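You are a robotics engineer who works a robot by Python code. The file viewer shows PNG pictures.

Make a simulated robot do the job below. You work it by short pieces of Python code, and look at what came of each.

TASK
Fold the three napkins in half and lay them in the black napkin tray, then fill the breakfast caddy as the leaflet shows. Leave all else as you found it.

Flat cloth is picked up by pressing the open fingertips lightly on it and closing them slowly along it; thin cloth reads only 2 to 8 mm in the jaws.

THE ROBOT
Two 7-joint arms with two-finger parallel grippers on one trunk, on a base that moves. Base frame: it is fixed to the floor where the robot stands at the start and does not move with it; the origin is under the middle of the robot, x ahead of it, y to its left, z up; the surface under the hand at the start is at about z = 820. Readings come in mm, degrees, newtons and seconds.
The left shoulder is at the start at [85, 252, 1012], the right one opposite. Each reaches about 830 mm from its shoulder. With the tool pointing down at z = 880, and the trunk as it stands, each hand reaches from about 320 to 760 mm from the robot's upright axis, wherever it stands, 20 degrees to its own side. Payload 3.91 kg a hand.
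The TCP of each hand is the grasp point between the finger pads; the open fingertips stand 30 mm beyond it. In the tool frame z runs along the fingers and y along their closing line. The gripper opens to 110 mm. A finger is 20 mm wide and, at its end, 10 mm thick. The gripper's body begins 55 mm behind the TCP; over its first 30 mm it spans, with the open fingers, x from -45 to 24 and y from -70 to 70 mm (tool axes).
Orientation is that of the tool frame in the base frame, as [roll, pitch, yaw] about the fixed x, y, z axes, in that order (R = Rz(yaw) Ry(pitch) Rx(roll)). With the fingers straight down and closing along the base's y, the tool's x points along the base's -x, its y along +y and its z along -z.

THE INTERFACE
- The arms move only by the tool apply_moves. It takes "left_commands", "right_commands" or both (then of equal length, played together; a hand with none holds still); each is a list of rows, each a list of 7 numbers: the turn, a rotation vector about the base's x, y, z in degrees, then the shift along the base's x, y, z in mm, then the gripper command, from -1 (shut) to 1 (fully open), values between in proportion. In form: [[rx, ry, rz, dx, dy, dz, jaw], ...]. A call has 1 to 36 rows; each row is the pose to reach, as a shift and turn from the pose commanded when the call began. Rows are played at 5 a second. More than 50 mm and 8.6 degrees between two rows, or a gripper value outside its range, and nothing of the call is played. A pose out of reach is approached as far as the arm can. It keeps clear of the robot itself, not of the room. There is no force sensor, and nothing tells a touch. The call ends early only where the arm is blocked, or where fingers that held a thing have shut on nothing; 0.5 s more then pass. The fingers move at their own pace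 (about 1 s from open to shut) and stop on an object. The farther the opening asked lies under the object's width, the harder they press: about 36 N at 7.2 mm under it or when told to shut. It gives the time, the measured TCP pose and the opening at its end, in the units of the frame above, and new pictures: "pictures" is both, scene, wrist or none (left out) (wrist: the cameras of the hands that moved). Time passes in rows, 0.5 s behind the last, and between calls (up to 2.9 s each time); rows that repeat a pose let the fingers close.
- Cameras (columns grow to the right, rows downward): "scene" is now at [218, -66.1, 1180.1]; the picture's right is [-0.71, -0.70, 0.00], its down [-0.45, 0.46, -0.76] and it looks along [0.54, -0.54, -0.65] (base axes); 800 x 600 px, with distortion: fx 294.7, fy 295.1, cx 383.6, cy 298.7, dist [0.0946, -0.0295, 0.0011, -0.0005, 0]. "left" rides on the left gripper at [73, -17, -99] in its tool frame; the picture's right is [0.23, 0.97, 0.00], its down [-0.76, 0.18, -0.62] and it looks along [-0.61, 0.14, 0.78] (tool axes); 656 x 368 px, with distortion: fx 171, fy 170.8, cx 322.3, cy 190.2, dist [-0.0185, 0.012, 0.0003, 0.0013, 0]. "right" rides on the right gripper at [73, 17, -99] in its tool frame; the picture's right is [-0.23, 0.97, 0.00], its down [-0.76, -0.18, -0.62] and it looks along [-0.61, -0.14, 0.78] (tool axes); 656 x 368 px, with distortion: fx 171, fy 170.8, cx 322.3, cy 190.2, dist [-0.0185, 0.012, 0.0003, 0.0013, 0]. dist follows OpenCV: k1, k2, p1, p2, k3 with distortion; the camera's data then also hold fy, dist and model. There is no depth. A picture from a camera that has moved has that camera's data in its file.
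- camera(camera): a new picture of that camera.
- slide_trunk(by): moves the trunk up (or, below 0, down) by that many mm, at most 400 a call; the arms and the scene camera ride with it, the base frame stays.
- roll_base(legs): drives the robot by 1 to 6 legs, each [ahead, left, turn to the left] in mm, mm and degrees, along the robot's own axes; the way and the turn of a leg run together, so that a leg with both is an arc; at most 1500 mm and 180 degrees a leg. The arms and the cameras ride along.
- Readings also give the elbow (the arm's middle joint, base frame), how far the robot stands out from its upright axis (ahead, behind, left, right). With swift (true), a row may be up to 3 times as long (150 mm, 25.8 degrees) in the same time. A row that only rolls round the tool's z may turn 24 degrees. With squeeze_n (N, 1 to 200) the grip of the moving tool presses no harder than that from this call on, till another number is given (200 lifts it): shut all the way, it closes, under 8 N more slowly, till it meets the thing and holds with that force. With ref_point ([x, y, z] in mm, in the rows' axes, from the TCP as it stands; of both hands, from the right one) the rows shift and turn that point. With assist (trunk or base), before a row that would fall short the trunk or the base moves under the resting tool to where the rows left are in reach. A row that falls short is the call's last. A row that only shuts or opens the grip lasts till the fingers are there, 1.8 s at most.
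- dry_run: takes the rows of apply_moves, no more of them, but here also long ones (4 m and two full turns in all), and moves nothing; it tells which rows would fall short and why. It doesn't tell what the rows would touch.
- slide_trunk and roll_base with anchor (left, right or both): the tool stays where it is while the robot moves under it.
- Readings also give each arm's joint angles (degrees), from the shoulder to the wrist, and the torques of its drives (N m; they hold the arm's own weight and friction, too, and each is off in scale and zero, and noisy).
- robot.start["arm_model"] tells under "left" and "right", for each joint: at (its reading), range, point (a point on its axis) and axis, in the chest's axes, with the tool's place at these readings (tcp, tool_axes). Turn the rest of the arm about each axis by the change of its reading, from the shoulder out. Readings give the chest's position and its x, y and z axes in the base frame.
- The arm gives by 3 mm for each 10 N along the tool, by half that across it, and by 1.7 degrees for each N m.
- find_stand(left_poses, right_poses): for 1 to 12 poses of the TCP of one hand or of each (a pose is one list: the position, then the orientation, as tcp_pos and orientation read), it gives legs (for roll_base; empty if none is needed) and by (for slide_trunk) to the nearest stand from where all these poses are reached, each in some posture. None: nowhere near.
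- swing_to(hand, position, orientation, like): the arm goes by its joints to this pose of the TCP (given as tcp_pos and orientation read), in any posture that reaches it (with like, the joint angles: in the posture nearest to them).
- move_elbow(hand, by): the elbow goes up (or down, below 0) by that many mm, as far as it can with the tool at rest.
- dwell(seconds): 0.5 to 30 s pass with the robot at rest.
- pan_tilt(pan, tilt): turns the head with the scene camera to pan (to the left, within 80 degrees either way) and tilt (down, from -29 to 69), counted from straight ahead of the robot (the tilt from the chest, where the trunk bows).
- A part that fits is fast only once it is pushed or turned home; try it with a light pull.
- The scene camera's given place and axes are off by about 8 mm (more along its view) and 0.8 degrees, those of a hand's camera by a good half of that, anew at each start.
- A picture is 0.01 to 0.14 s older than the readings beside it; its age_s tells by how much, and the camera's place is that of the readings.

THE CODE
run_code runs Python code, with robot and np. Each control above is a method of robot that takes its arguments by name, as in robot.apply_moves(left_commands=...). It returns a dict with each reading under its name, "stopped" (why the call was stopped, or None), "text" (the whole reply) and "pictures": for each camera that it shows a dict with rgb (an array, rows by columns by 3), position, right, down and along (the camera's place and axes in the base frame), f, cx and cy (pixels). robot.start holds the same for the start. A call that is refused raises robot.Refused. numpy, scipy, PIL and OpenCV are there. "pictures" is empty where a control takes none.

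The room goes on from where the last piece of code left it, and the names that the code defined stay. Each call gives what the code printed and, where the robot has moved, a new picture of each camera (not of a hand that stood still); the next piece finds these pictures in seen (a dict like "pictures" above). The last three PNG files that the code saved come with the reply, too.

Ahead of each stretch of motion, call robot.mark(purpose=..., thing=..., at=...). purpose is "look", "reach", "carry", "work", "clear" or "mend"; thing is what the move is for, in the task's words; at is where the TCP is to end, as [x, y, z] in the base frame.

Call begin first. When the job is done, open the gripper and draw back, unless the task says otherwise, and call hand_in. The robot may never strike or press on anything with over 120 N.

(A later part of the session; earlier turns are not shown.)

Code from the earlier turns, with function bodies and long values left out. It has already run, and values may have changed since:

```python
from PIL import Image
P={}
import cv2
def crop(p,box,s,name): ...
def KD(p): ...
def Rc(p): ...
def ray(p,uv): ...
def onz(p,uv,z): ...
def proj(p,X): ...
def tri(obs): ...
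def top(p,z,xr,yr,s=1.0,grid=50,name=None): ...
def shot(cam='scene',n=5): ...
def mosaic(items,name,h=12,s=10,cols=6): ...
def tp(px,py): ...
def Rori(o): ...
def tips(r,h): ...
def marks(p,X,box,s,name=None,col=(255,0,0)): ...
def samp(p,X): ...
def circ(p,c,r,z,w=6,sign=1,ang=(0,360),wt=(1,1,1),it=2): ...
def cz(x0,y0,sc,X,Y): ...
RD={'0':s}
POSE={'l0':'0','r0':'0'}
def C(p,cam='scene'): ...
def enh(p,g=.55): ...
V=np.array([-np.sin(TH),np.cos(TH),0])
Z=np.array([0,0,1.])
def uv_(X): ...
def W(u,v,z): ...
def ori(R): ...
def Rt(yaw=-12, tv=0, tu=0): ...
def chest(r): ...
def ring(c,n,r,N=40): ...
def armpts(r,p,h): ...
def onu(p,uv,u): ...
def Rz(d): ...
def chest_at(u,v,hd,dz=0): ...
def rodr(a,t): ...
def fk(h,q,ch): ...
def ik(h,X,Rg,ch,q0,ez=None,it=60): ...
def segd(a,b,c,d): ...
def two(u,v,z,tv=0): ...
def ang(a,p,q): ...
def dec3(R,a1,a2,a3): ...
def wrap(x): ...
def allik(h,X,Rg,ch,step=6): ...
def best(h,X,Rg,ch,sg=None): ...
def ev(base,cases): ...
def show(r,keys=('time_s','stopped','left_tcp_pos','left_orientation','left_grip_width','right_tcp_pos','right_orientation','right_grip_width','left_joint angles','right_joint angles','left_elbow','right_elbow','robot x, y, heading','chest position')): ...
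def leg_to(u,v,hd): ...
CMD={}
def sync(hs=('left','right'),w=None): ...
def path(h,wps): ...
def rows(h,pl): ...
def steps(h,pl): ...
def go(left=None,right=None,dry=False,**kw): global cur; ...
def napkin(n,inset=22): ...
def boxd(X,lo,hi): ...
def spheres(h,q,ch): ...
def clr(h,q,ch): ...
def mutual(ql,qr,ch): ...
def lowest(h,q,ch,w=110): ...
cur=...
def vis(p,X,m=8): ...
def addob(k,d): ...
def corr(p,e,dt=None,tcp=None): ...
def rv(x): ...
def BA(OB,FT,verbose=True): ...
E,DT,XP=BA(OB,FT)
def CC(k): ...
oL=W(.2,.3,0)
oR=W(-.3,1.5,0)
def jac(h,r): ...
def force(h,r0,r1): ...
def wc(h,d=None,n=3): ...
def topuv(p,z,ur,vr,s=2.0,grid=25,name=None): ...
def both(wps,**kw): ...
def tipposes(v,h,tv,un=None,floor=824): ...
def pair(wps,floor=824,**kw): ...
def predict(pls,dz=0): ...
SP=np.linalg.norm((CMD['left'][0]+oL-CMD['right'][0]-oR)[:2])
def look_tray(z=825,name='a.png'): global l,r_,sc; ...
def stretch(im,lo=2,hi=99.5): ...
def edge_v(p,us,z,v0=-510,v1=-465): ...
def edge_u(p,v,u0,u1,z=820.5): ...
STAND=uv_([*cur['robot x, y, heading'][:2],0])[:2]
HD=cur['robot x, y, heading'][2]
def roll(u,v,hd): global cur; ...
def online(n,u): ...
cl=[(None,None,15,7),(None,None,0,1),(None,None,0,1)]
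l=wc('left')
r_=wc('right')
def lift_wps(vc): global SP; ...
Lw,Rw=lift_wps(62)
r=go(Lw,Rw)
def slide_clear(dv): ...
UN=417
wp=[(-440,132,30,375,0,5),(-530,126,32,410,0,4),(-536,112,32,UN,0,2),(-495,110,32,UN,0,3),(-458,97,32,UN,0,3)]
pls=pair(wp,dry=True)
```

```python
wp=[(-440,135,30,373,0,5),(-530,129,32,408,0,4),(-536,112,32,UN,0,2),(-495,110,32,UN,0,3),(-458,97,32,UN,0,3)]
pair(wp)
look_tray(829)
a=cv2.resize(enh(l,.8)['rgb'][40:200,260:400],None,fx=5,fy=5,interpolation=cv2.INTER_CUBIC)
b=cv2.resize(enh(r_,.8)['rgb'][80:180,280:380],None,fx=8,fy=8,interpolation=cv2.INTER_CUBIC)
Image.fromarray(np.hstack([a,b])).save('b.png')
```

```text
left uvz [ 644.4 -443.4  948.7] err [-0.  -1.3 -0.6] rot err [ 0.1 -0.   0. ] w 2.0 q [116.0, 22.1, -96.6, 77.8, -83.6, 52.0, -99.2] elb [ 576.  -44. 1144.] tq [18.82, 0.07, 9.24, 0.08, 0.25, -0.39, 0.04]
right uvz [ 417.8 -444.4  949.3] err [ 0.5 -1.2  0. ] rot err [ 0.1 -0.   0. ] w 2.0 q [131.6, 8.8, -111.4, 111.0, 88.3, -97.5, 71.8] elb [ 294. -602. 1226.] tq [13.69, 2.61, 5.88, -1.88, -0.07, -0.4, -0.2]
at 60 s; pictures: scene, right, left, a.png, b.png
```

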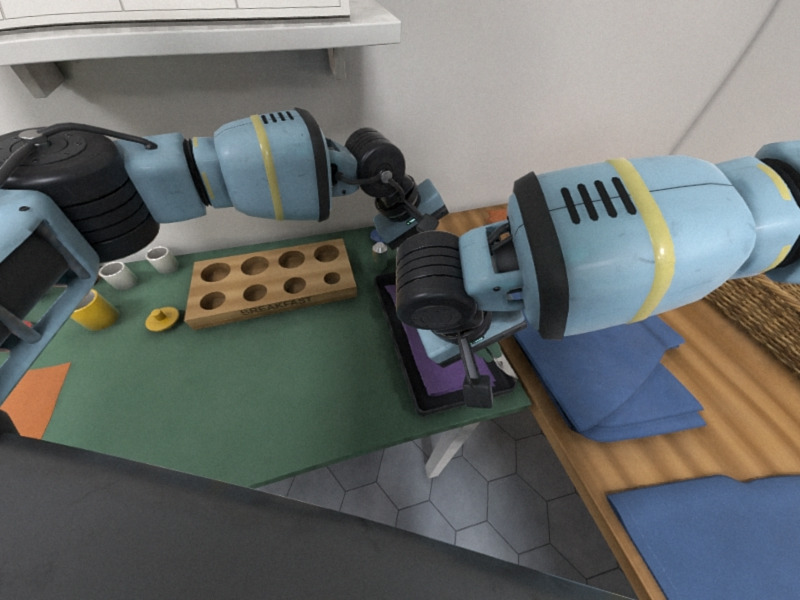

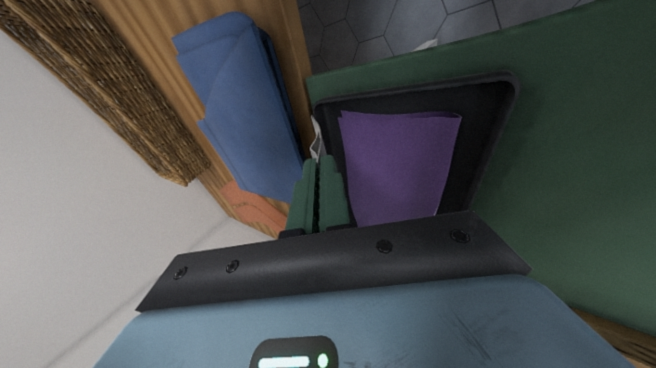

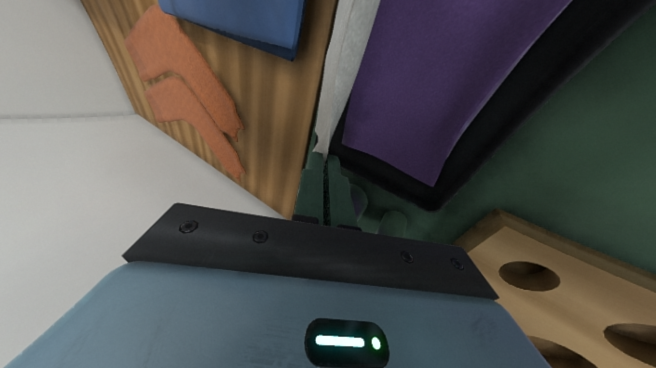

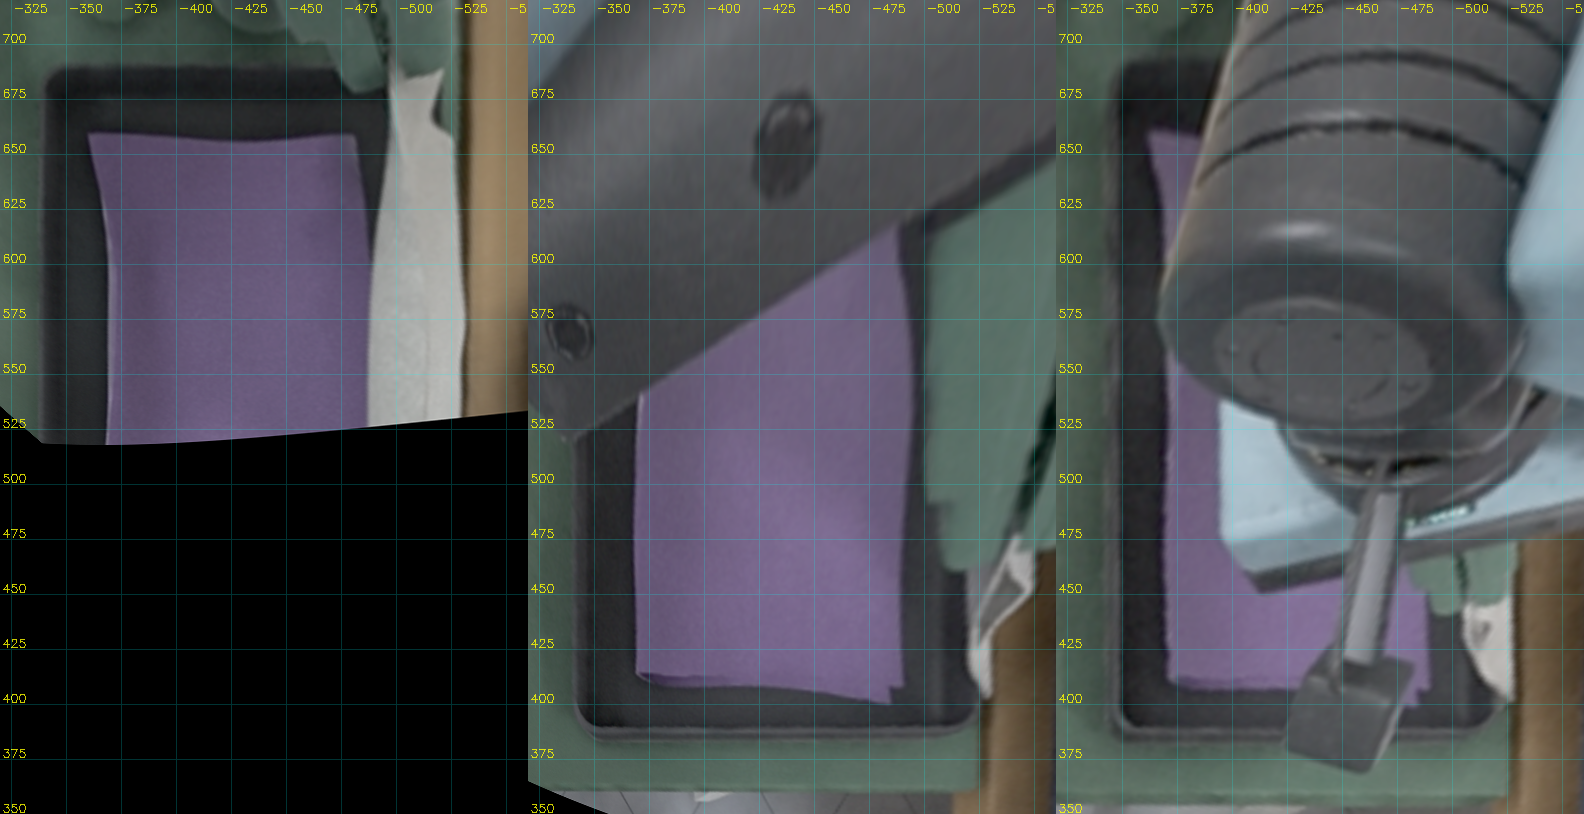

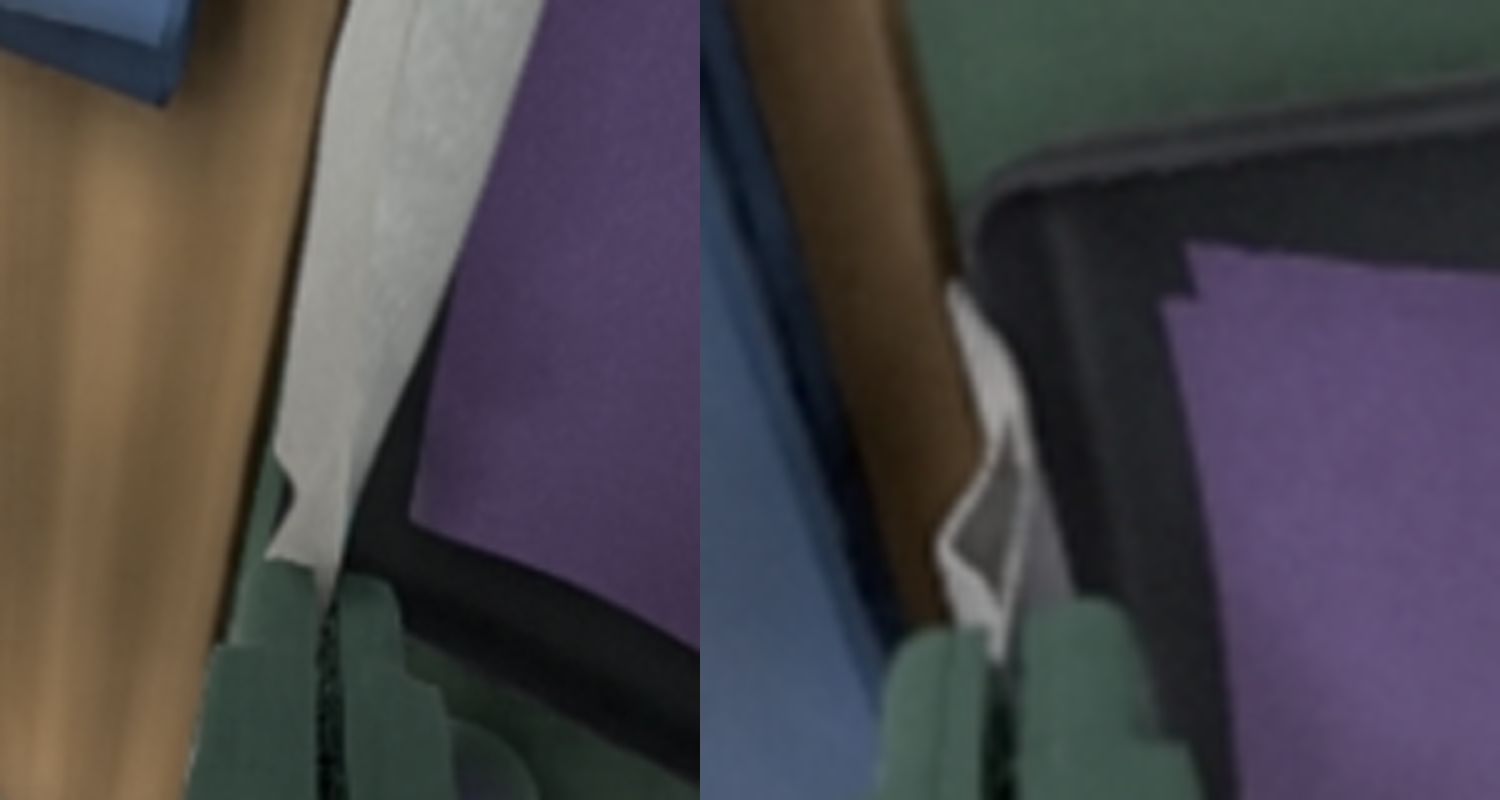

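```python
pair([(-430,72,32,UN,0,2),(-408,45,32,UN,0,2),(-393,22,32,UN,0,3)])
look_tray(831)
```

```text
left uvz [ 644.4 -378.6  873.7] err [-0.  -1.5 -0.6] rot err [ 0.1  0.1 -0. ] w 2.0 q [110.2, 31.9, -100.7, 86.9, -89.0, 44.5, -99.5] elb [ 579.   14. 1111.] tq [17.67, -0.14, 8.48, 1.01, 0.13, -0.53, 0.1]
right uvz [ 417.4 -379.4  873.4] err [ 0.1 -1.1 -0.9] rot err [ 0.1 -0.  -0.1] w 2.0 q [122.4, -3.5, -115.2, 103.5, 84.5, -94.9, 79.4] elb [ 332. -542. 1171.] tq [14.09, 1.78, 5.87, -0.83, 0.03, -0.55, -0.13]
at 62 s; pictures: scene, right, left, a.png
```

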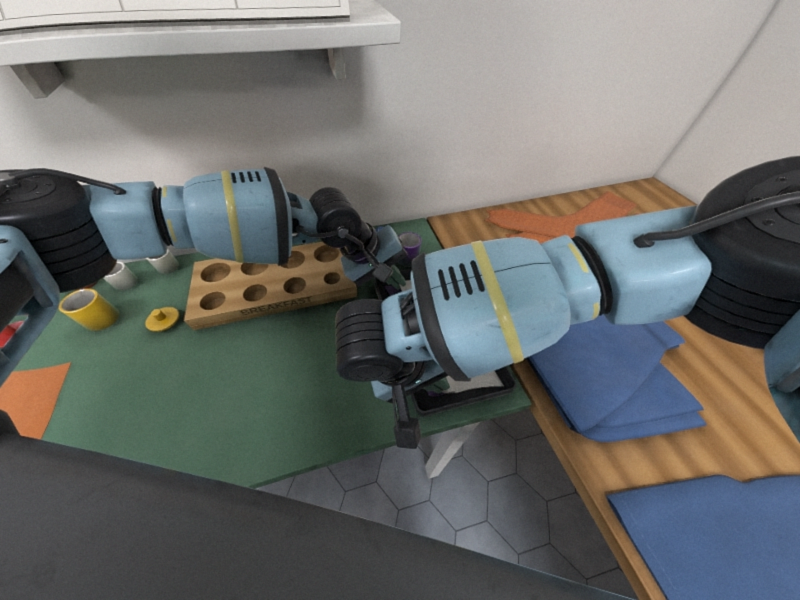

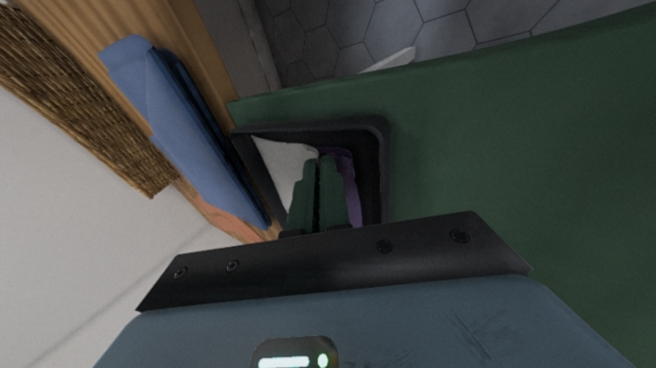

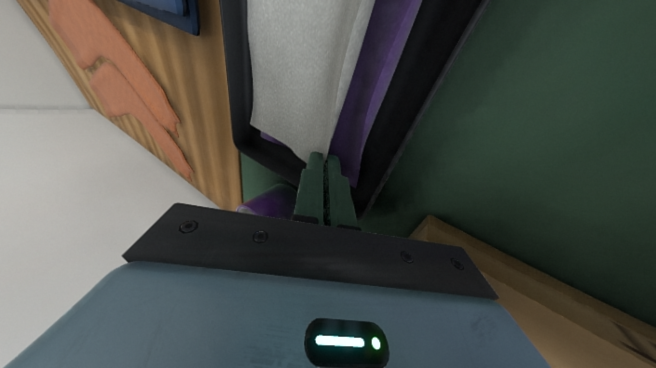

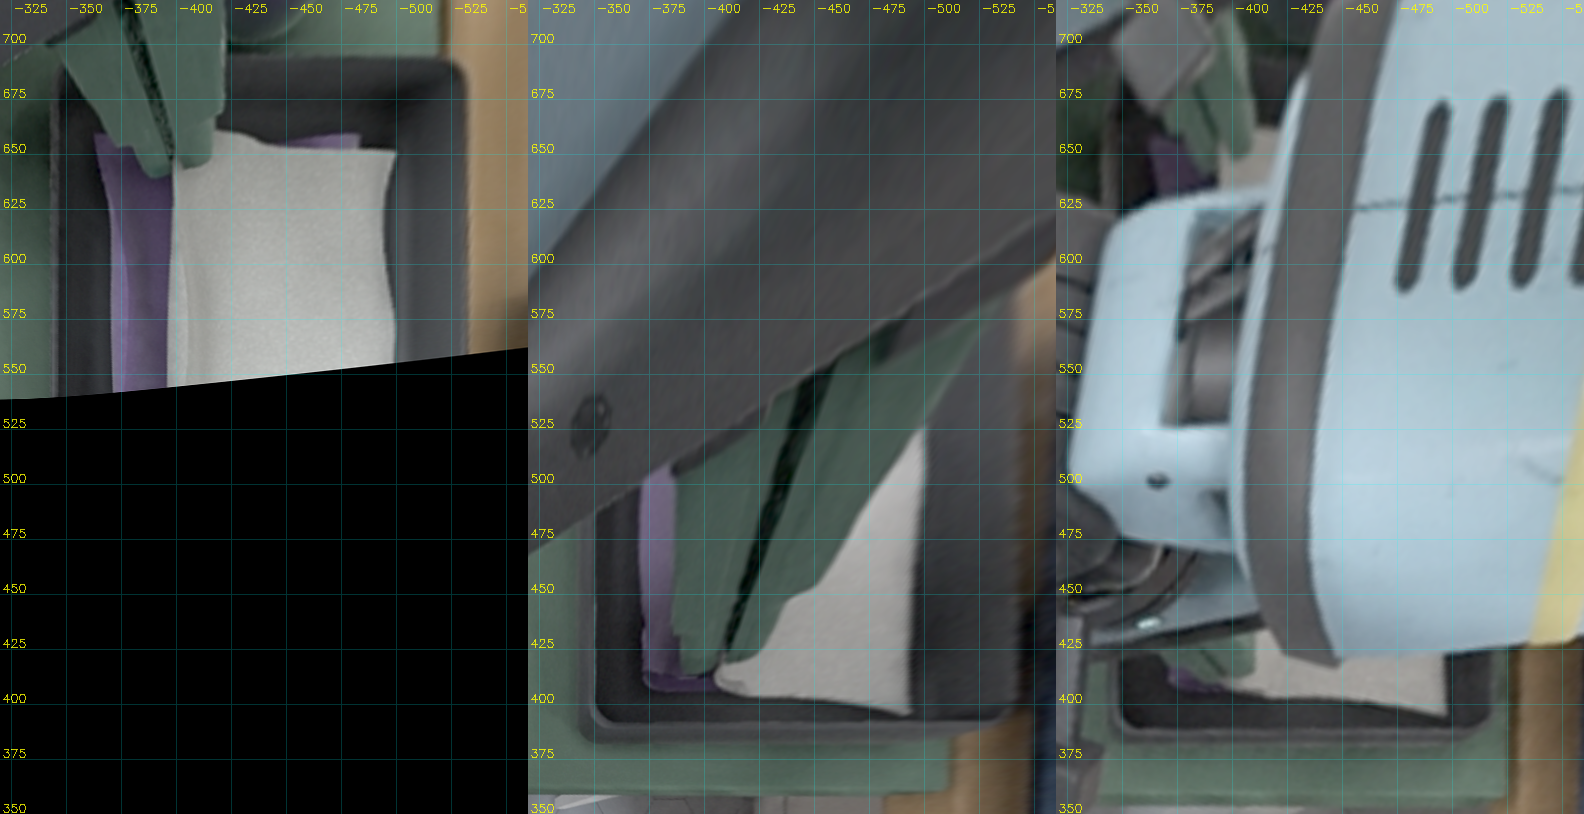

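```python
robot.mark(purpose='clear',thing='white napkin',at=W(632,-210,905).round().tolist())
pair([(-389,22,32,UN,12,2),(-375,31,34,UN,15,3),(-350,64,28,UN-2,26,3),(-295,82,14,UN-8,40,3)])
look_tray(833)
```

```text
left uvz [ 636.5 -288.5  938. ] err [ 0.1 -0.6  0. ] rot err [-0.1  0.2 -0.1] w 39.8 q [122.5, 39.1, -103.5, 97.3, -84.2, 66.2, -96.2] elb [ 577.   56. 1172.] tq [16.16, -1.14, 8.07, -0.76, 0.25, -0.09, 0.05]
right uvz [ 409.4 -290.   938.1] err [ 0.1 -0.9  0.1] rot err [-0.1  0.2  0.2] w 39.8 q [123.5, -4.1, -100.3, 105.1, 92.6, -91.6, 80.9] elb [ 333. -536. 1186.] tq [12.57, 2.88, 6.65, -1.26, 0.0, -0.09, -0.19]
at 64 s; pictures: scene, right, left, a.png
```

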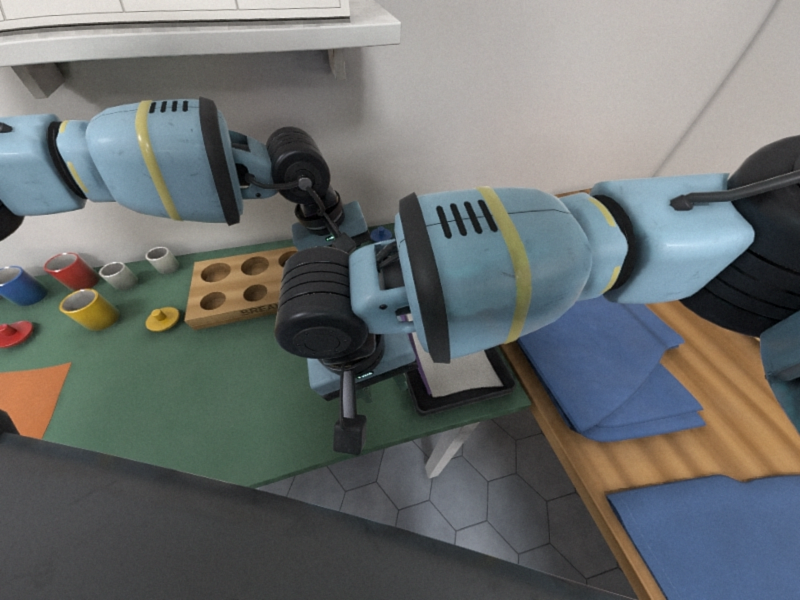

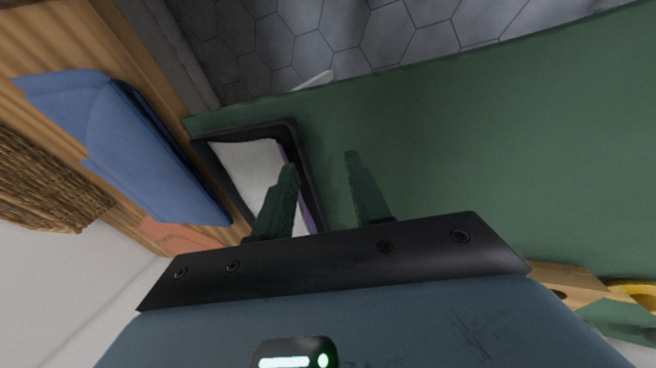

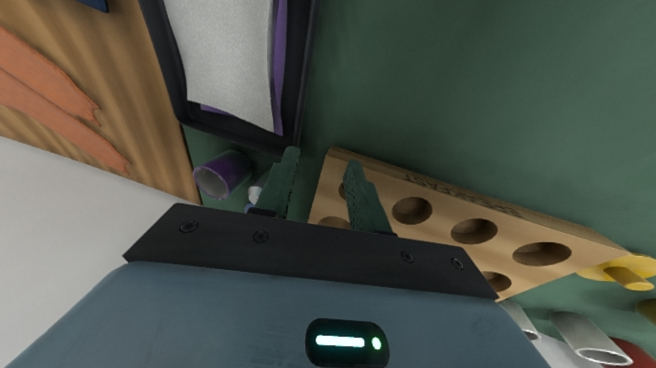

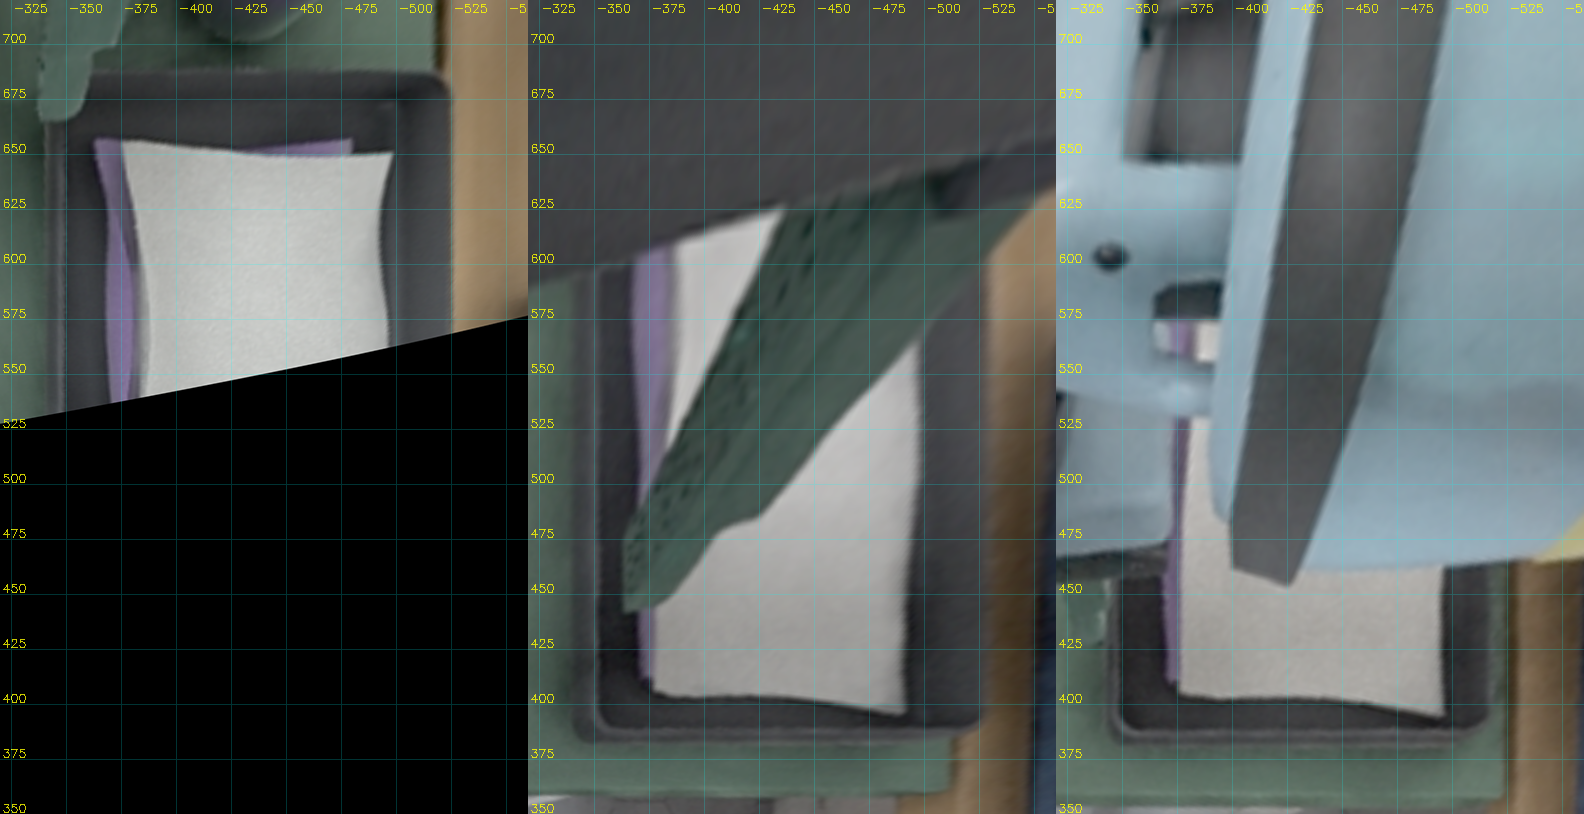

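```python
Fo,yw=online('o',633);No,_=online('o',405.5)
DV=530;sh=W(0,-DV,0)
robot.mark(purpose='reach',thing='orange napkin',at=(Fo+900*Z).round().tolist())
go([(Fo+sh+W(-4,0,900),Rt(yw),50,4)],[(No+sh+900*Z,Rt(yw),50,4)])
robot.mark(purpose='look',thing='floor on the way to the orange napkin',at=CMD['left'][0].round().tolist())
cur=robot.pan_tilt(pan=80,tilt=40)
P['s9']=shot()
```

```text
left uvz [ 629.2 -204.1  899.4] err [ 0.2 -0.8 -0.6] rot err [-0.  0.  0.] w 50.7 q [124.2, 44.5, -110.5, 103.5, -87.7, 74.3, -97.0] elb [ 572.   88. 1171.] tq [14.35, -0.8, 8.82, 0.15, 0.1, -0.06, 0.01]
right uvz [ 406.1 -196.7  899.7] err [ 0.6 -0.2 -0.3] rot err [ 0.1 -0.   0.1] w 50.7 q [115.9, -11.4, -99.3, 99.8, 88.2, -80.8, 85.8] elb [ 346. -496. 1139.] tq [12.45, 1.69, 6.67, -0.14, 0.09, 0.1, -0.17]
at 68 s; pictures: scene, right, left
```

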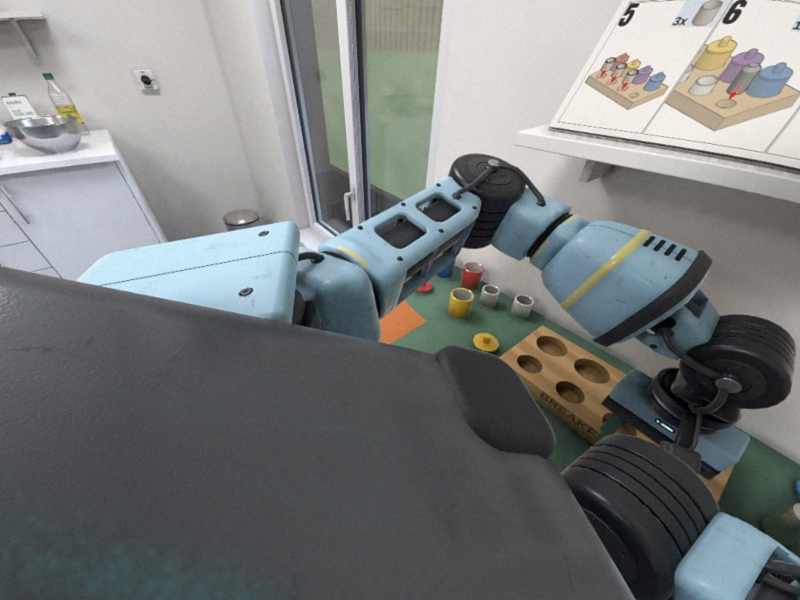

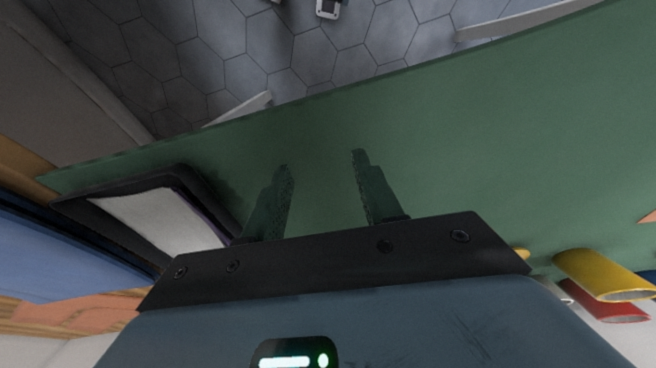

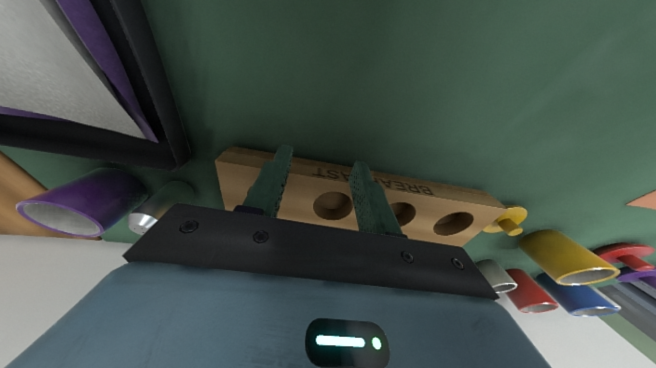

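```python
robot.mark(purpose='reach',thing='orange napkin',at=(Fo+900*Z).round().tolist())
print(slide_clear(DV))
cur=robot.pan_tilt(pan=15,tilt=50)
x,y,h=cur['robot x, y, heading'];b=uv_([x,y,0])
roll(b[0],b[1]+DV,h)
P['l8']=shot('left');P['r8']=shot('right');P['sa']=shot();RD['8']=cur;POSE['l8']='8';POSE['r8']='8'
DT['8','left']=DT['5','left'];DT['8','right']=DT['5','right']
it=[(k+n,P[k],proj(CC(k),XP[n])[0]) for k,ns in(('l8',('oFR','oFL')),('r8',('oNL','oNR')),('sa',('oNL','oNR'))) for n in ns]
mosaic(it,'a.png')
```

```text
34
base [ 76.4 350.8   0. ] -39.1 None
{'left': array([629.3, 325.7, 900.3]), 'right': array([406. , 333. , 900.1])} 50.7 50.7
at 74 s; pictures: scene, right, left, a.png
```

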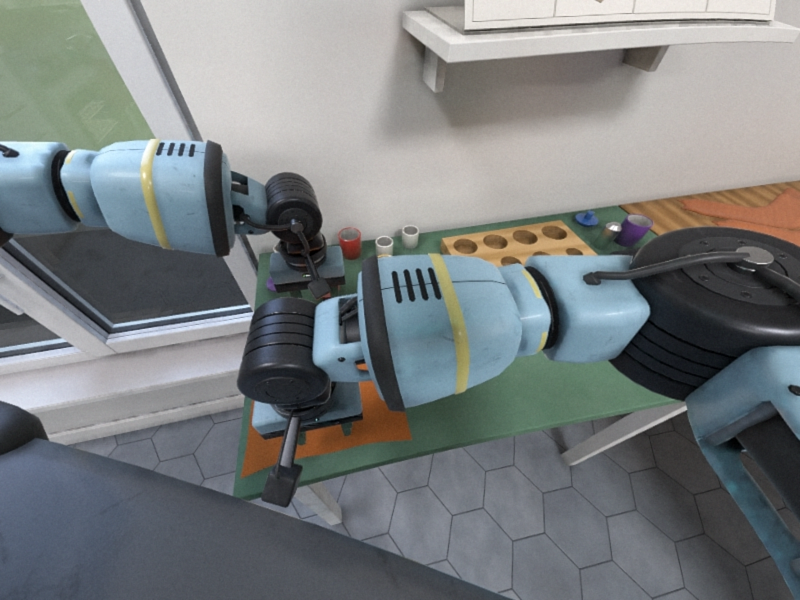

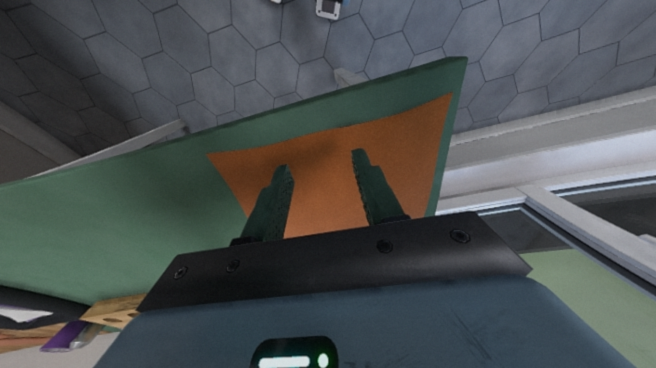

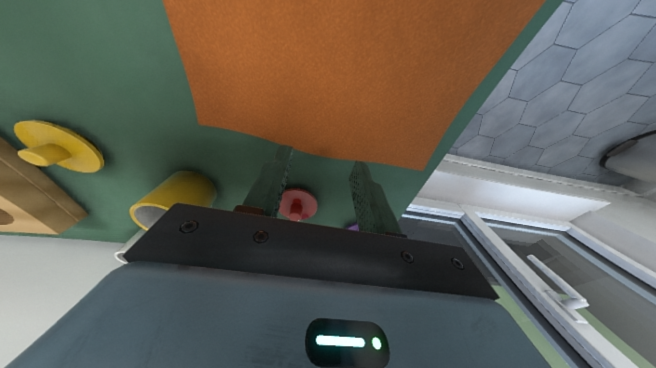

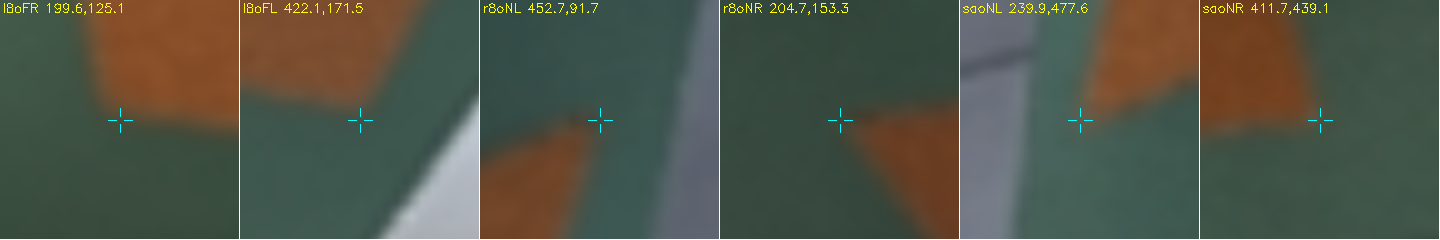

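```python
F,N=Fo,No
go([(F-oL+862*Z,Rt(yw),50,3),(F-oL+851*Z,None,50,3)],[(N-oR+862*Z,Rt(yw),50,3),(N-oR+851*Z,None,50,3)])
robot.mark(purpose='work',thing='orange napkin',at=(F+851*Z).round().tolist())
r=go(cl,cl)
if r['stopped']: sync()
l=wc('left');r_=wc('right')
Image.fromarray(np.hstack([topuv(enh(p,.7),820,(350,675),(175,485),2.2) for p in(l,r_)])).save('a.png')
```

```text
left uvz [632.6 325.5 854.2] err [-0.2 -0.8  3.2] rot err [-0.  -0.2 -0.2] w 49.3 q [119.0, 43.4, -111.7, 100.9, -91.7, 70.2, -97.1] elb [ 576.  611. 1148.] tq [12.91, -1.38, 6.65, 0.49, 0.16, -0.24, -0.03]
right uvz [406.1 332.  853.9] err [ 0.3 -0.   2.9] rot err [-0.1 -0.2 -0.1] w 47.6 q [111.4, -11.8, -104.0, 98.0, 83.4, -77.8, 85.7] elb [ 344.   37. 1112.] tq [10.52, 0.45, 4.93, 0.33, 0.21, 0.42, -0.16]
left uvz [632.6 325.2 854.2] err [-0.2 -1.1  3.2] rot err [-0.3 -0.2 -0.3] w 2.0 q [119.0, 43.5, -111.6, 101.0, -91.8, 70.1, -97.2] elb [ 576.  611. 1148.] tq [12.68, 0.13, 6.23, -0.25, 0.08, 0.12, 0.05]
right uvz [406.1 332.5 853.9] err [0.3 0.5 2.9] rot err [ 0.2 -0.  -0.2] w 2.0 q [111.2, -11.8, -103.9, 97.9, 83.5, -77.8, 85.5] elb [ 344.   37. 1111.] tq [10.65, 1.45, 4.69, 0.08, 0.23, -0.16, -0.16]
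at 80 s; pictures: scene, right, left, a.png
```

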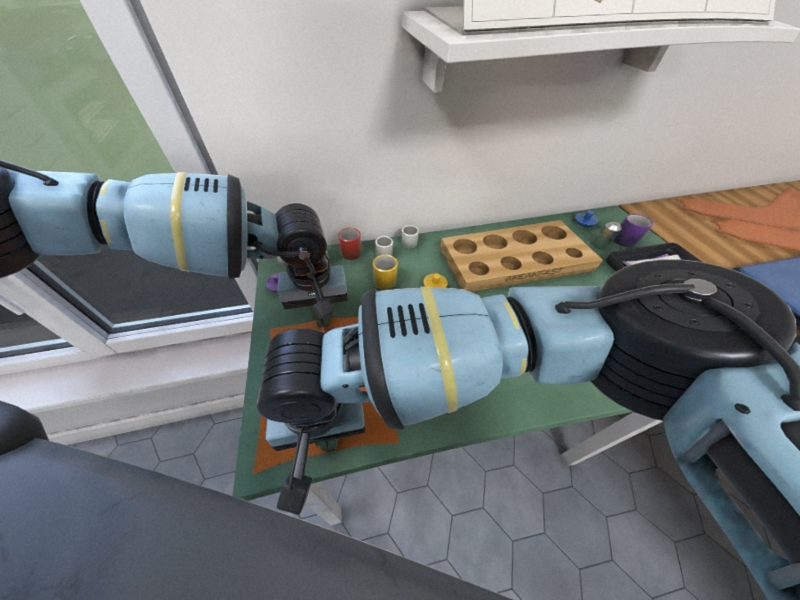

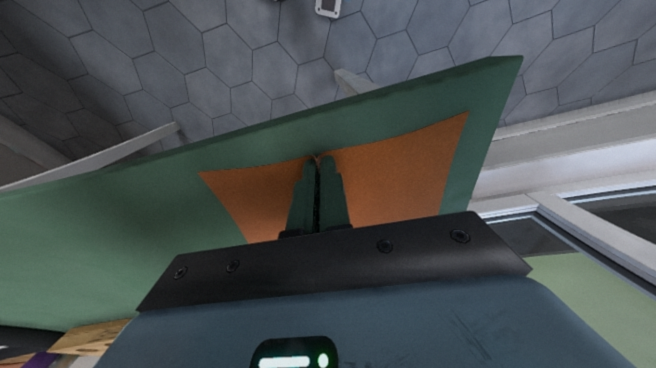

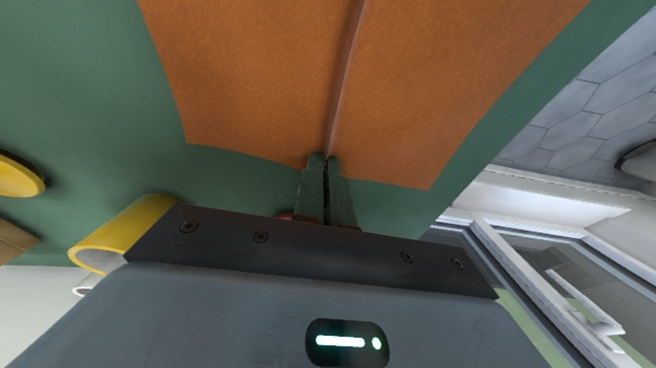

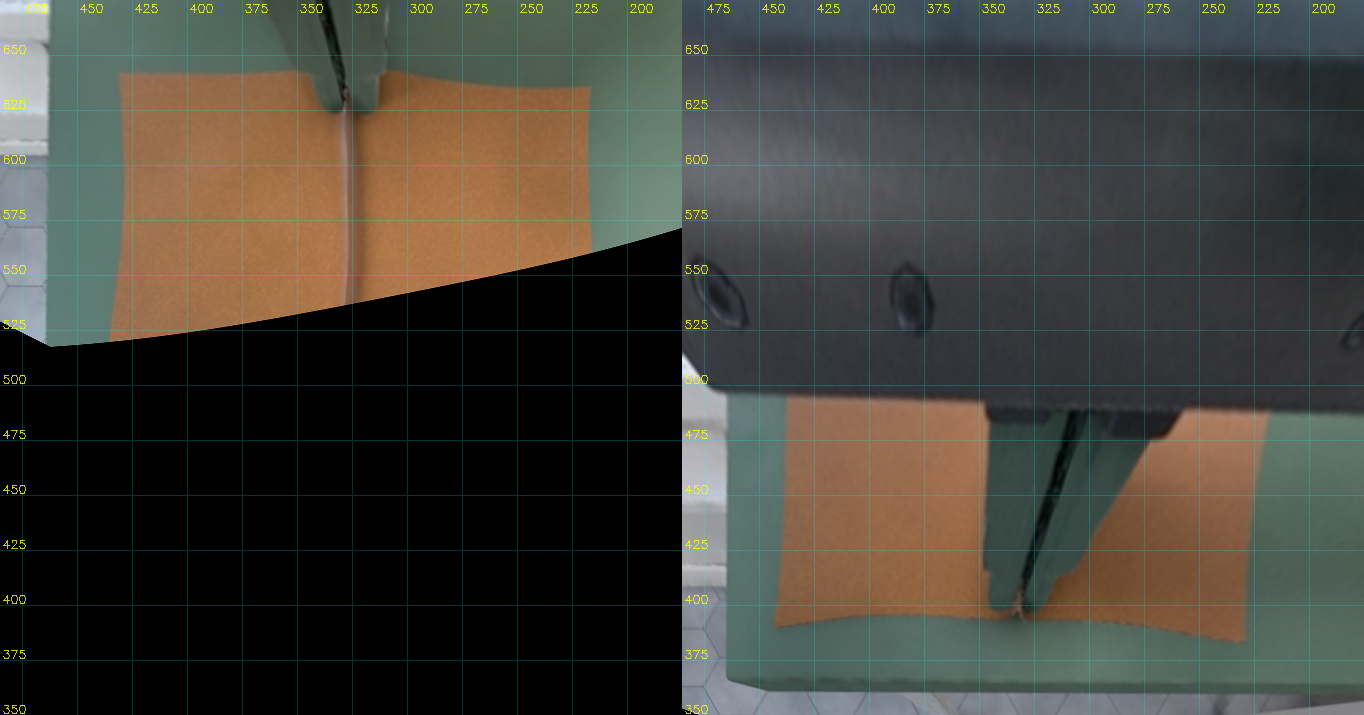

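```python
P['sb']=shot()
Lw,Rw=lift_wps(330)
robot.mark(purpose='work',thing='orange napkin',at=Lw[-1][0].round().tolist())
r=go(Lw,Rw)
P['l9']=shot('left');RD['9']=cur;POSE['l9']='9';DT['9','left']=DT['5','left']
print(slide_clear(-533))
if not r['stopped'] and slide_clear(-533)>22 and min(r['left_grip_width'],r['right_grip_width'])>1:
    robot.mark(purpose='carry',thing='orange napkin',at=tipposes(-393,26,32,417)[0].round().tolist())
    roll(STAND[0]-2,STAND[1]-3,HD)
    wp=[(-440,139,30,373,0,5),(-530,131,32,408,0,4),(-536,112,32,UN+1,0,2),(-495,110,32,UN+1,0,3),(-458,97,32,UN+1,0,2),(-430,74,32,UN+1,0,2),(-408,48,32,UN+1,0,2),(-392,27,32,UN+1,0,3)]
    pls=pair(wp,dry=True);predict(pls)
```

```text
left uvz [572.3 254.8 989.1] err [-0.1 -0.4  0. ] rot err [-0.   0.  -0.3] w 2.0 q [127.7, 46.3, -100.2, 114.8, -85.1, 65.1, -84.9] elb [ 569.  627. 1191.] tq [13.7, -1.18, 8.84, -1.16, 0.08, -0.37, -0.01]
right uvz [345.6 253.9 988.8] err [ 0.3 -0.1 -0.3] rot err [ 0.1 -0.   0.1] w 2.0 q [129.4, -7.1, -93.9, 114.7, 100.9, -99.4, 93.1] elb [ 332.   14. 1218.] tq [11.25, 2.68, 5.99, -2.29, 0.21, -0.27, -0.18]
27
base [  72.9 -188.9    0. ] -39.0 None
{'left': array([ 569.5, -282.9,  988.9]), 'right': array([ 342.5, -284.8,  988.8])} 2.0 2.0
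{'left': (23, (np.float64(31.6), np.float64(2.0))), 'right': (23, (np.float64(31.4), np.float64(2.0)))}
every row is in reach
[(26, 78), (23, 78), (20, 78), (19, 78), (19, 78), (17, 78), (17, 78), (19, 78), (21, 78), (26, 78), (32, 78), (31, 78), (30, 78), (28, 78), (30, 78), (35, 78), (42, 78), (50, 78), (59, 78), (64, 78), (67, 78), (70, 78), (72, 78)]
at 88 s; pictures: scene, right, left
```

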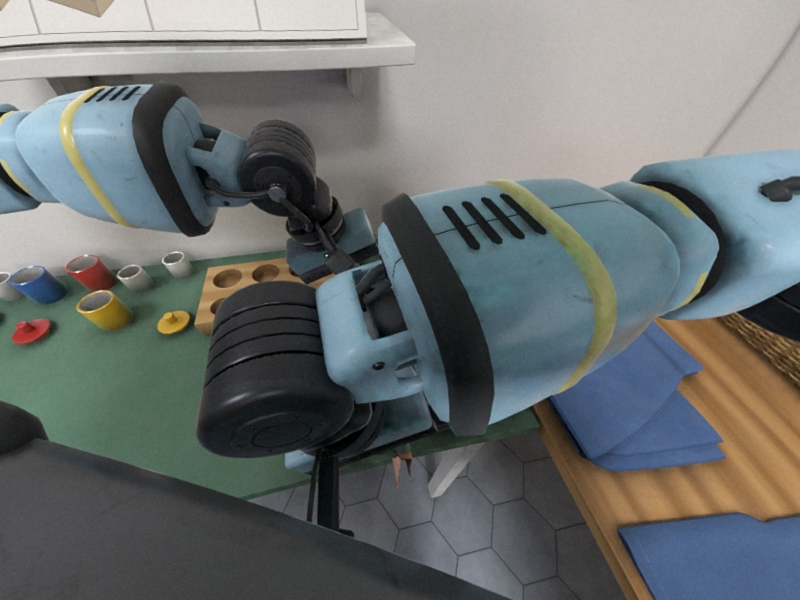

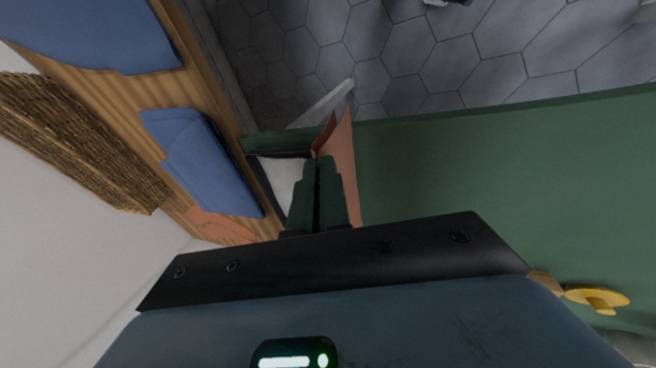

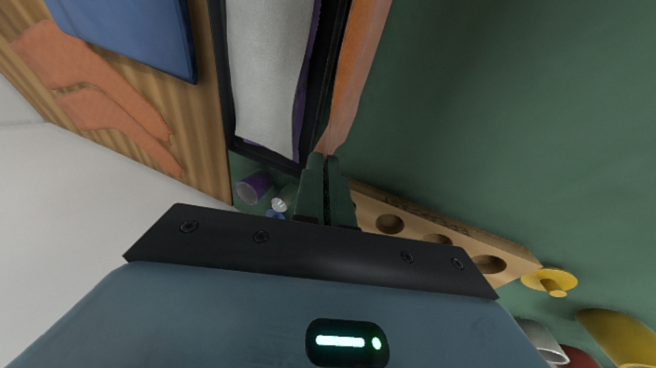

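```python
wp[0]=(-440,139,30,368,0,5);wp[1]=(-532,131,32,404,0,4);wp[2]=(-539,112,32,UN+1,0,2)
pair(wp)
look_tray(835)
```

```text
left uvz [ 645.  -376.4  878.6] err [-0.4 -0.3 -0.7] rot err [ 0.1 -0.  -0.2] w 2.0 q [109.7, 33.8, -99.0, 88.1, -89.2, 45.9, -100.5] elb [ 576.   16. 1109.] tq [17.38, -0.29, 9.34, 0.77, 0.08, -0.52, 0.04]
right uvz [ 418.1 -376.9  879.1] err [-0.2  0.4 -0.2] rot err [0.  0.2 0.1] w 2.0 q [124.1, -5.7, -115.5, 102.1, 86.8, -94.1, 79.2] elb [ 332. -538. 1180.] tq [13.8, 2.48, 5.79, -0.98, 0.11, -0.42, -0.17]
at 93 s; pictures: scene, right, left, a.png
```

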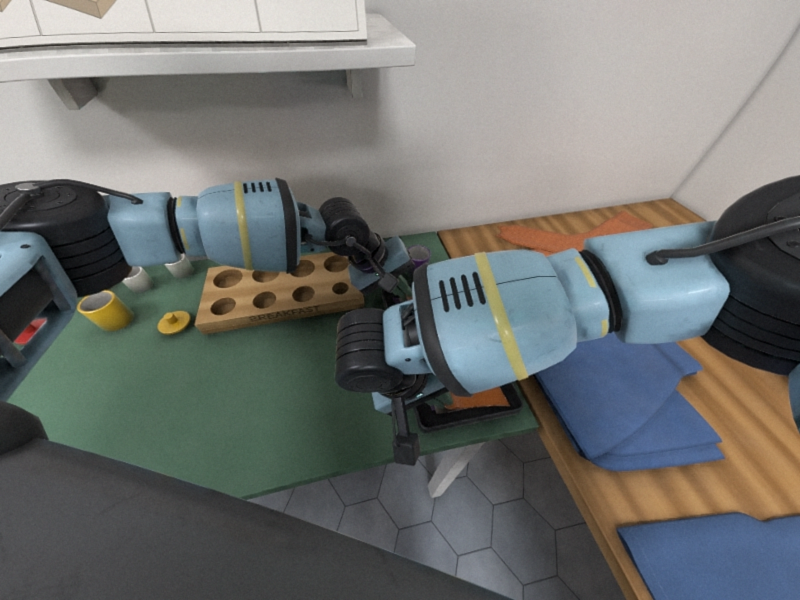

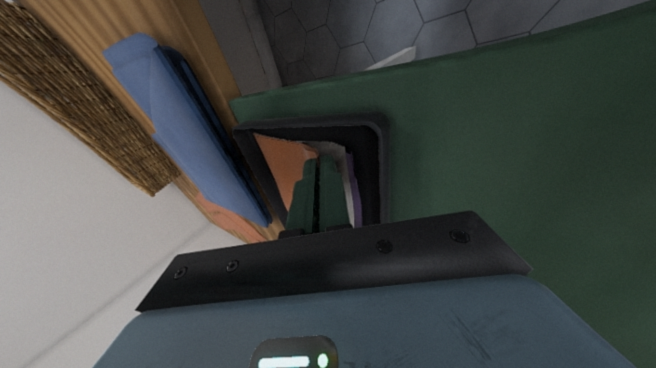

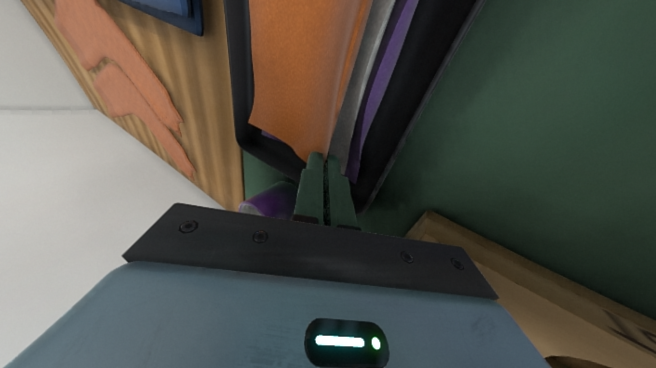

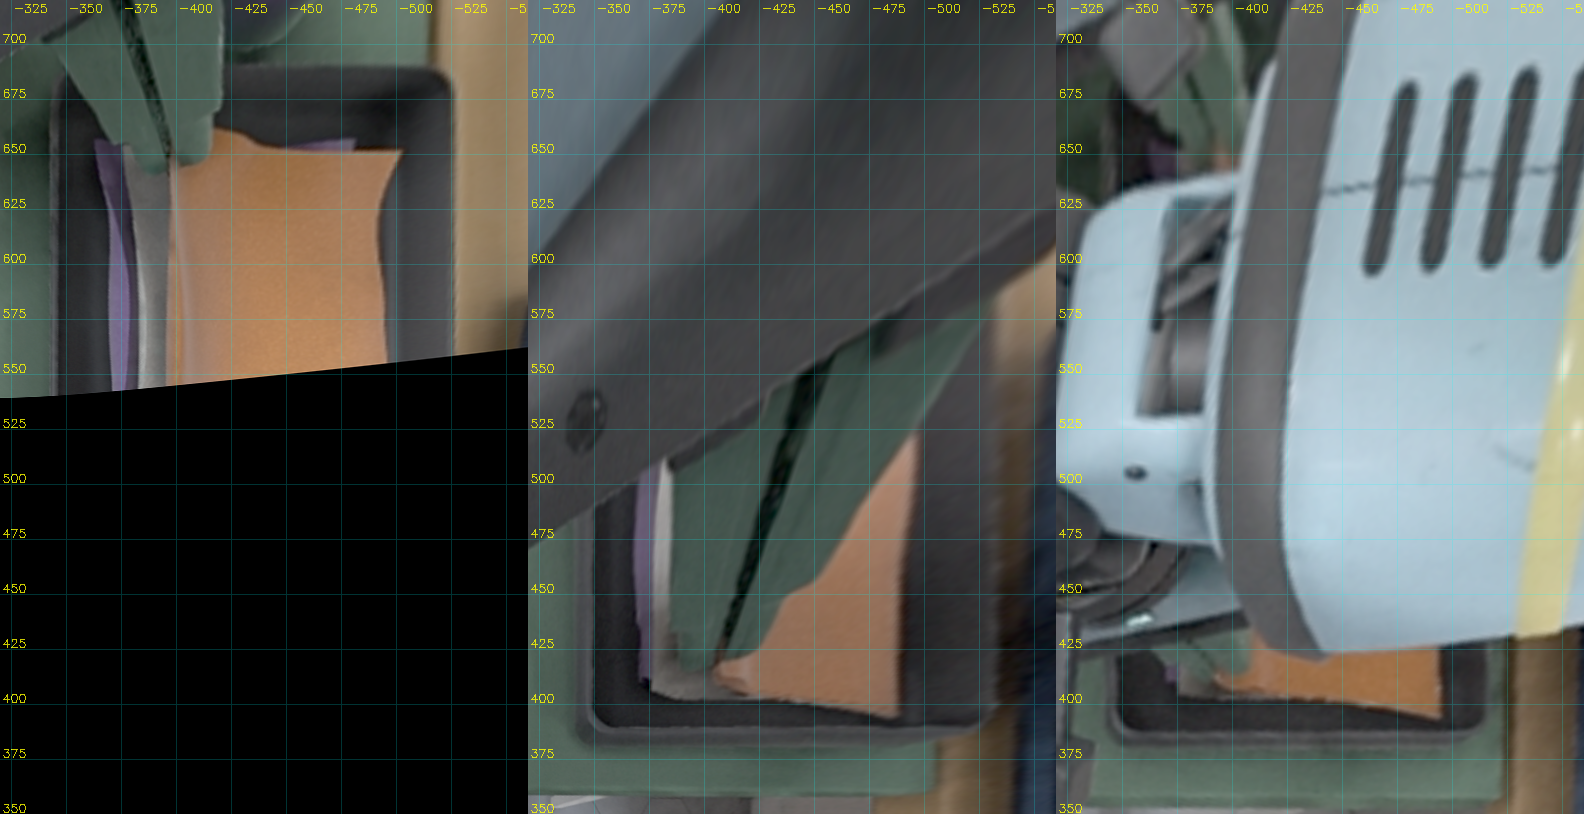

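```python
robot.mark(purpose='clear',thing='orange napkin',at=tipposes(-300,86,14,UN-10)[0].round().tolist())
pair([(-388,27,32,UN+1,12,2),(-373,34,34,UN+1,15,3),(-350,66,28,UN-2,30,3),(-300,86,14,UN-12,50,3)])
look_tray(837)
```

```text
left uvz [ 632.  -292.7  942.3] err [-0.4  0.2  0.3] rot err [-0.  -0.1  0.1] w 49.8 q [122.2, 40.2, -101.7, 98.6, -85.2, 67.8, -95.4] elb [ 574.   54. 1169.] tq [15.79, -1.02, 9.28, -0.43, 0.2, -0.19, 0.01]
right uvz [ 404.3 -294.3  942.1] err [-1.  -0.2  0.1] rot err [-0.  -0.1 -0.2] w 50.4 q [125.7, -4.8, -100.7, 105.4, 94.3, -90.3, 81.8] elb [ 329. -539. 1195.] tq [12.54, 2.26, 6.26, -1.95, -0.01, -0.06, -0.2]
at 96 s; pictures: scene, right, left, a.png
```

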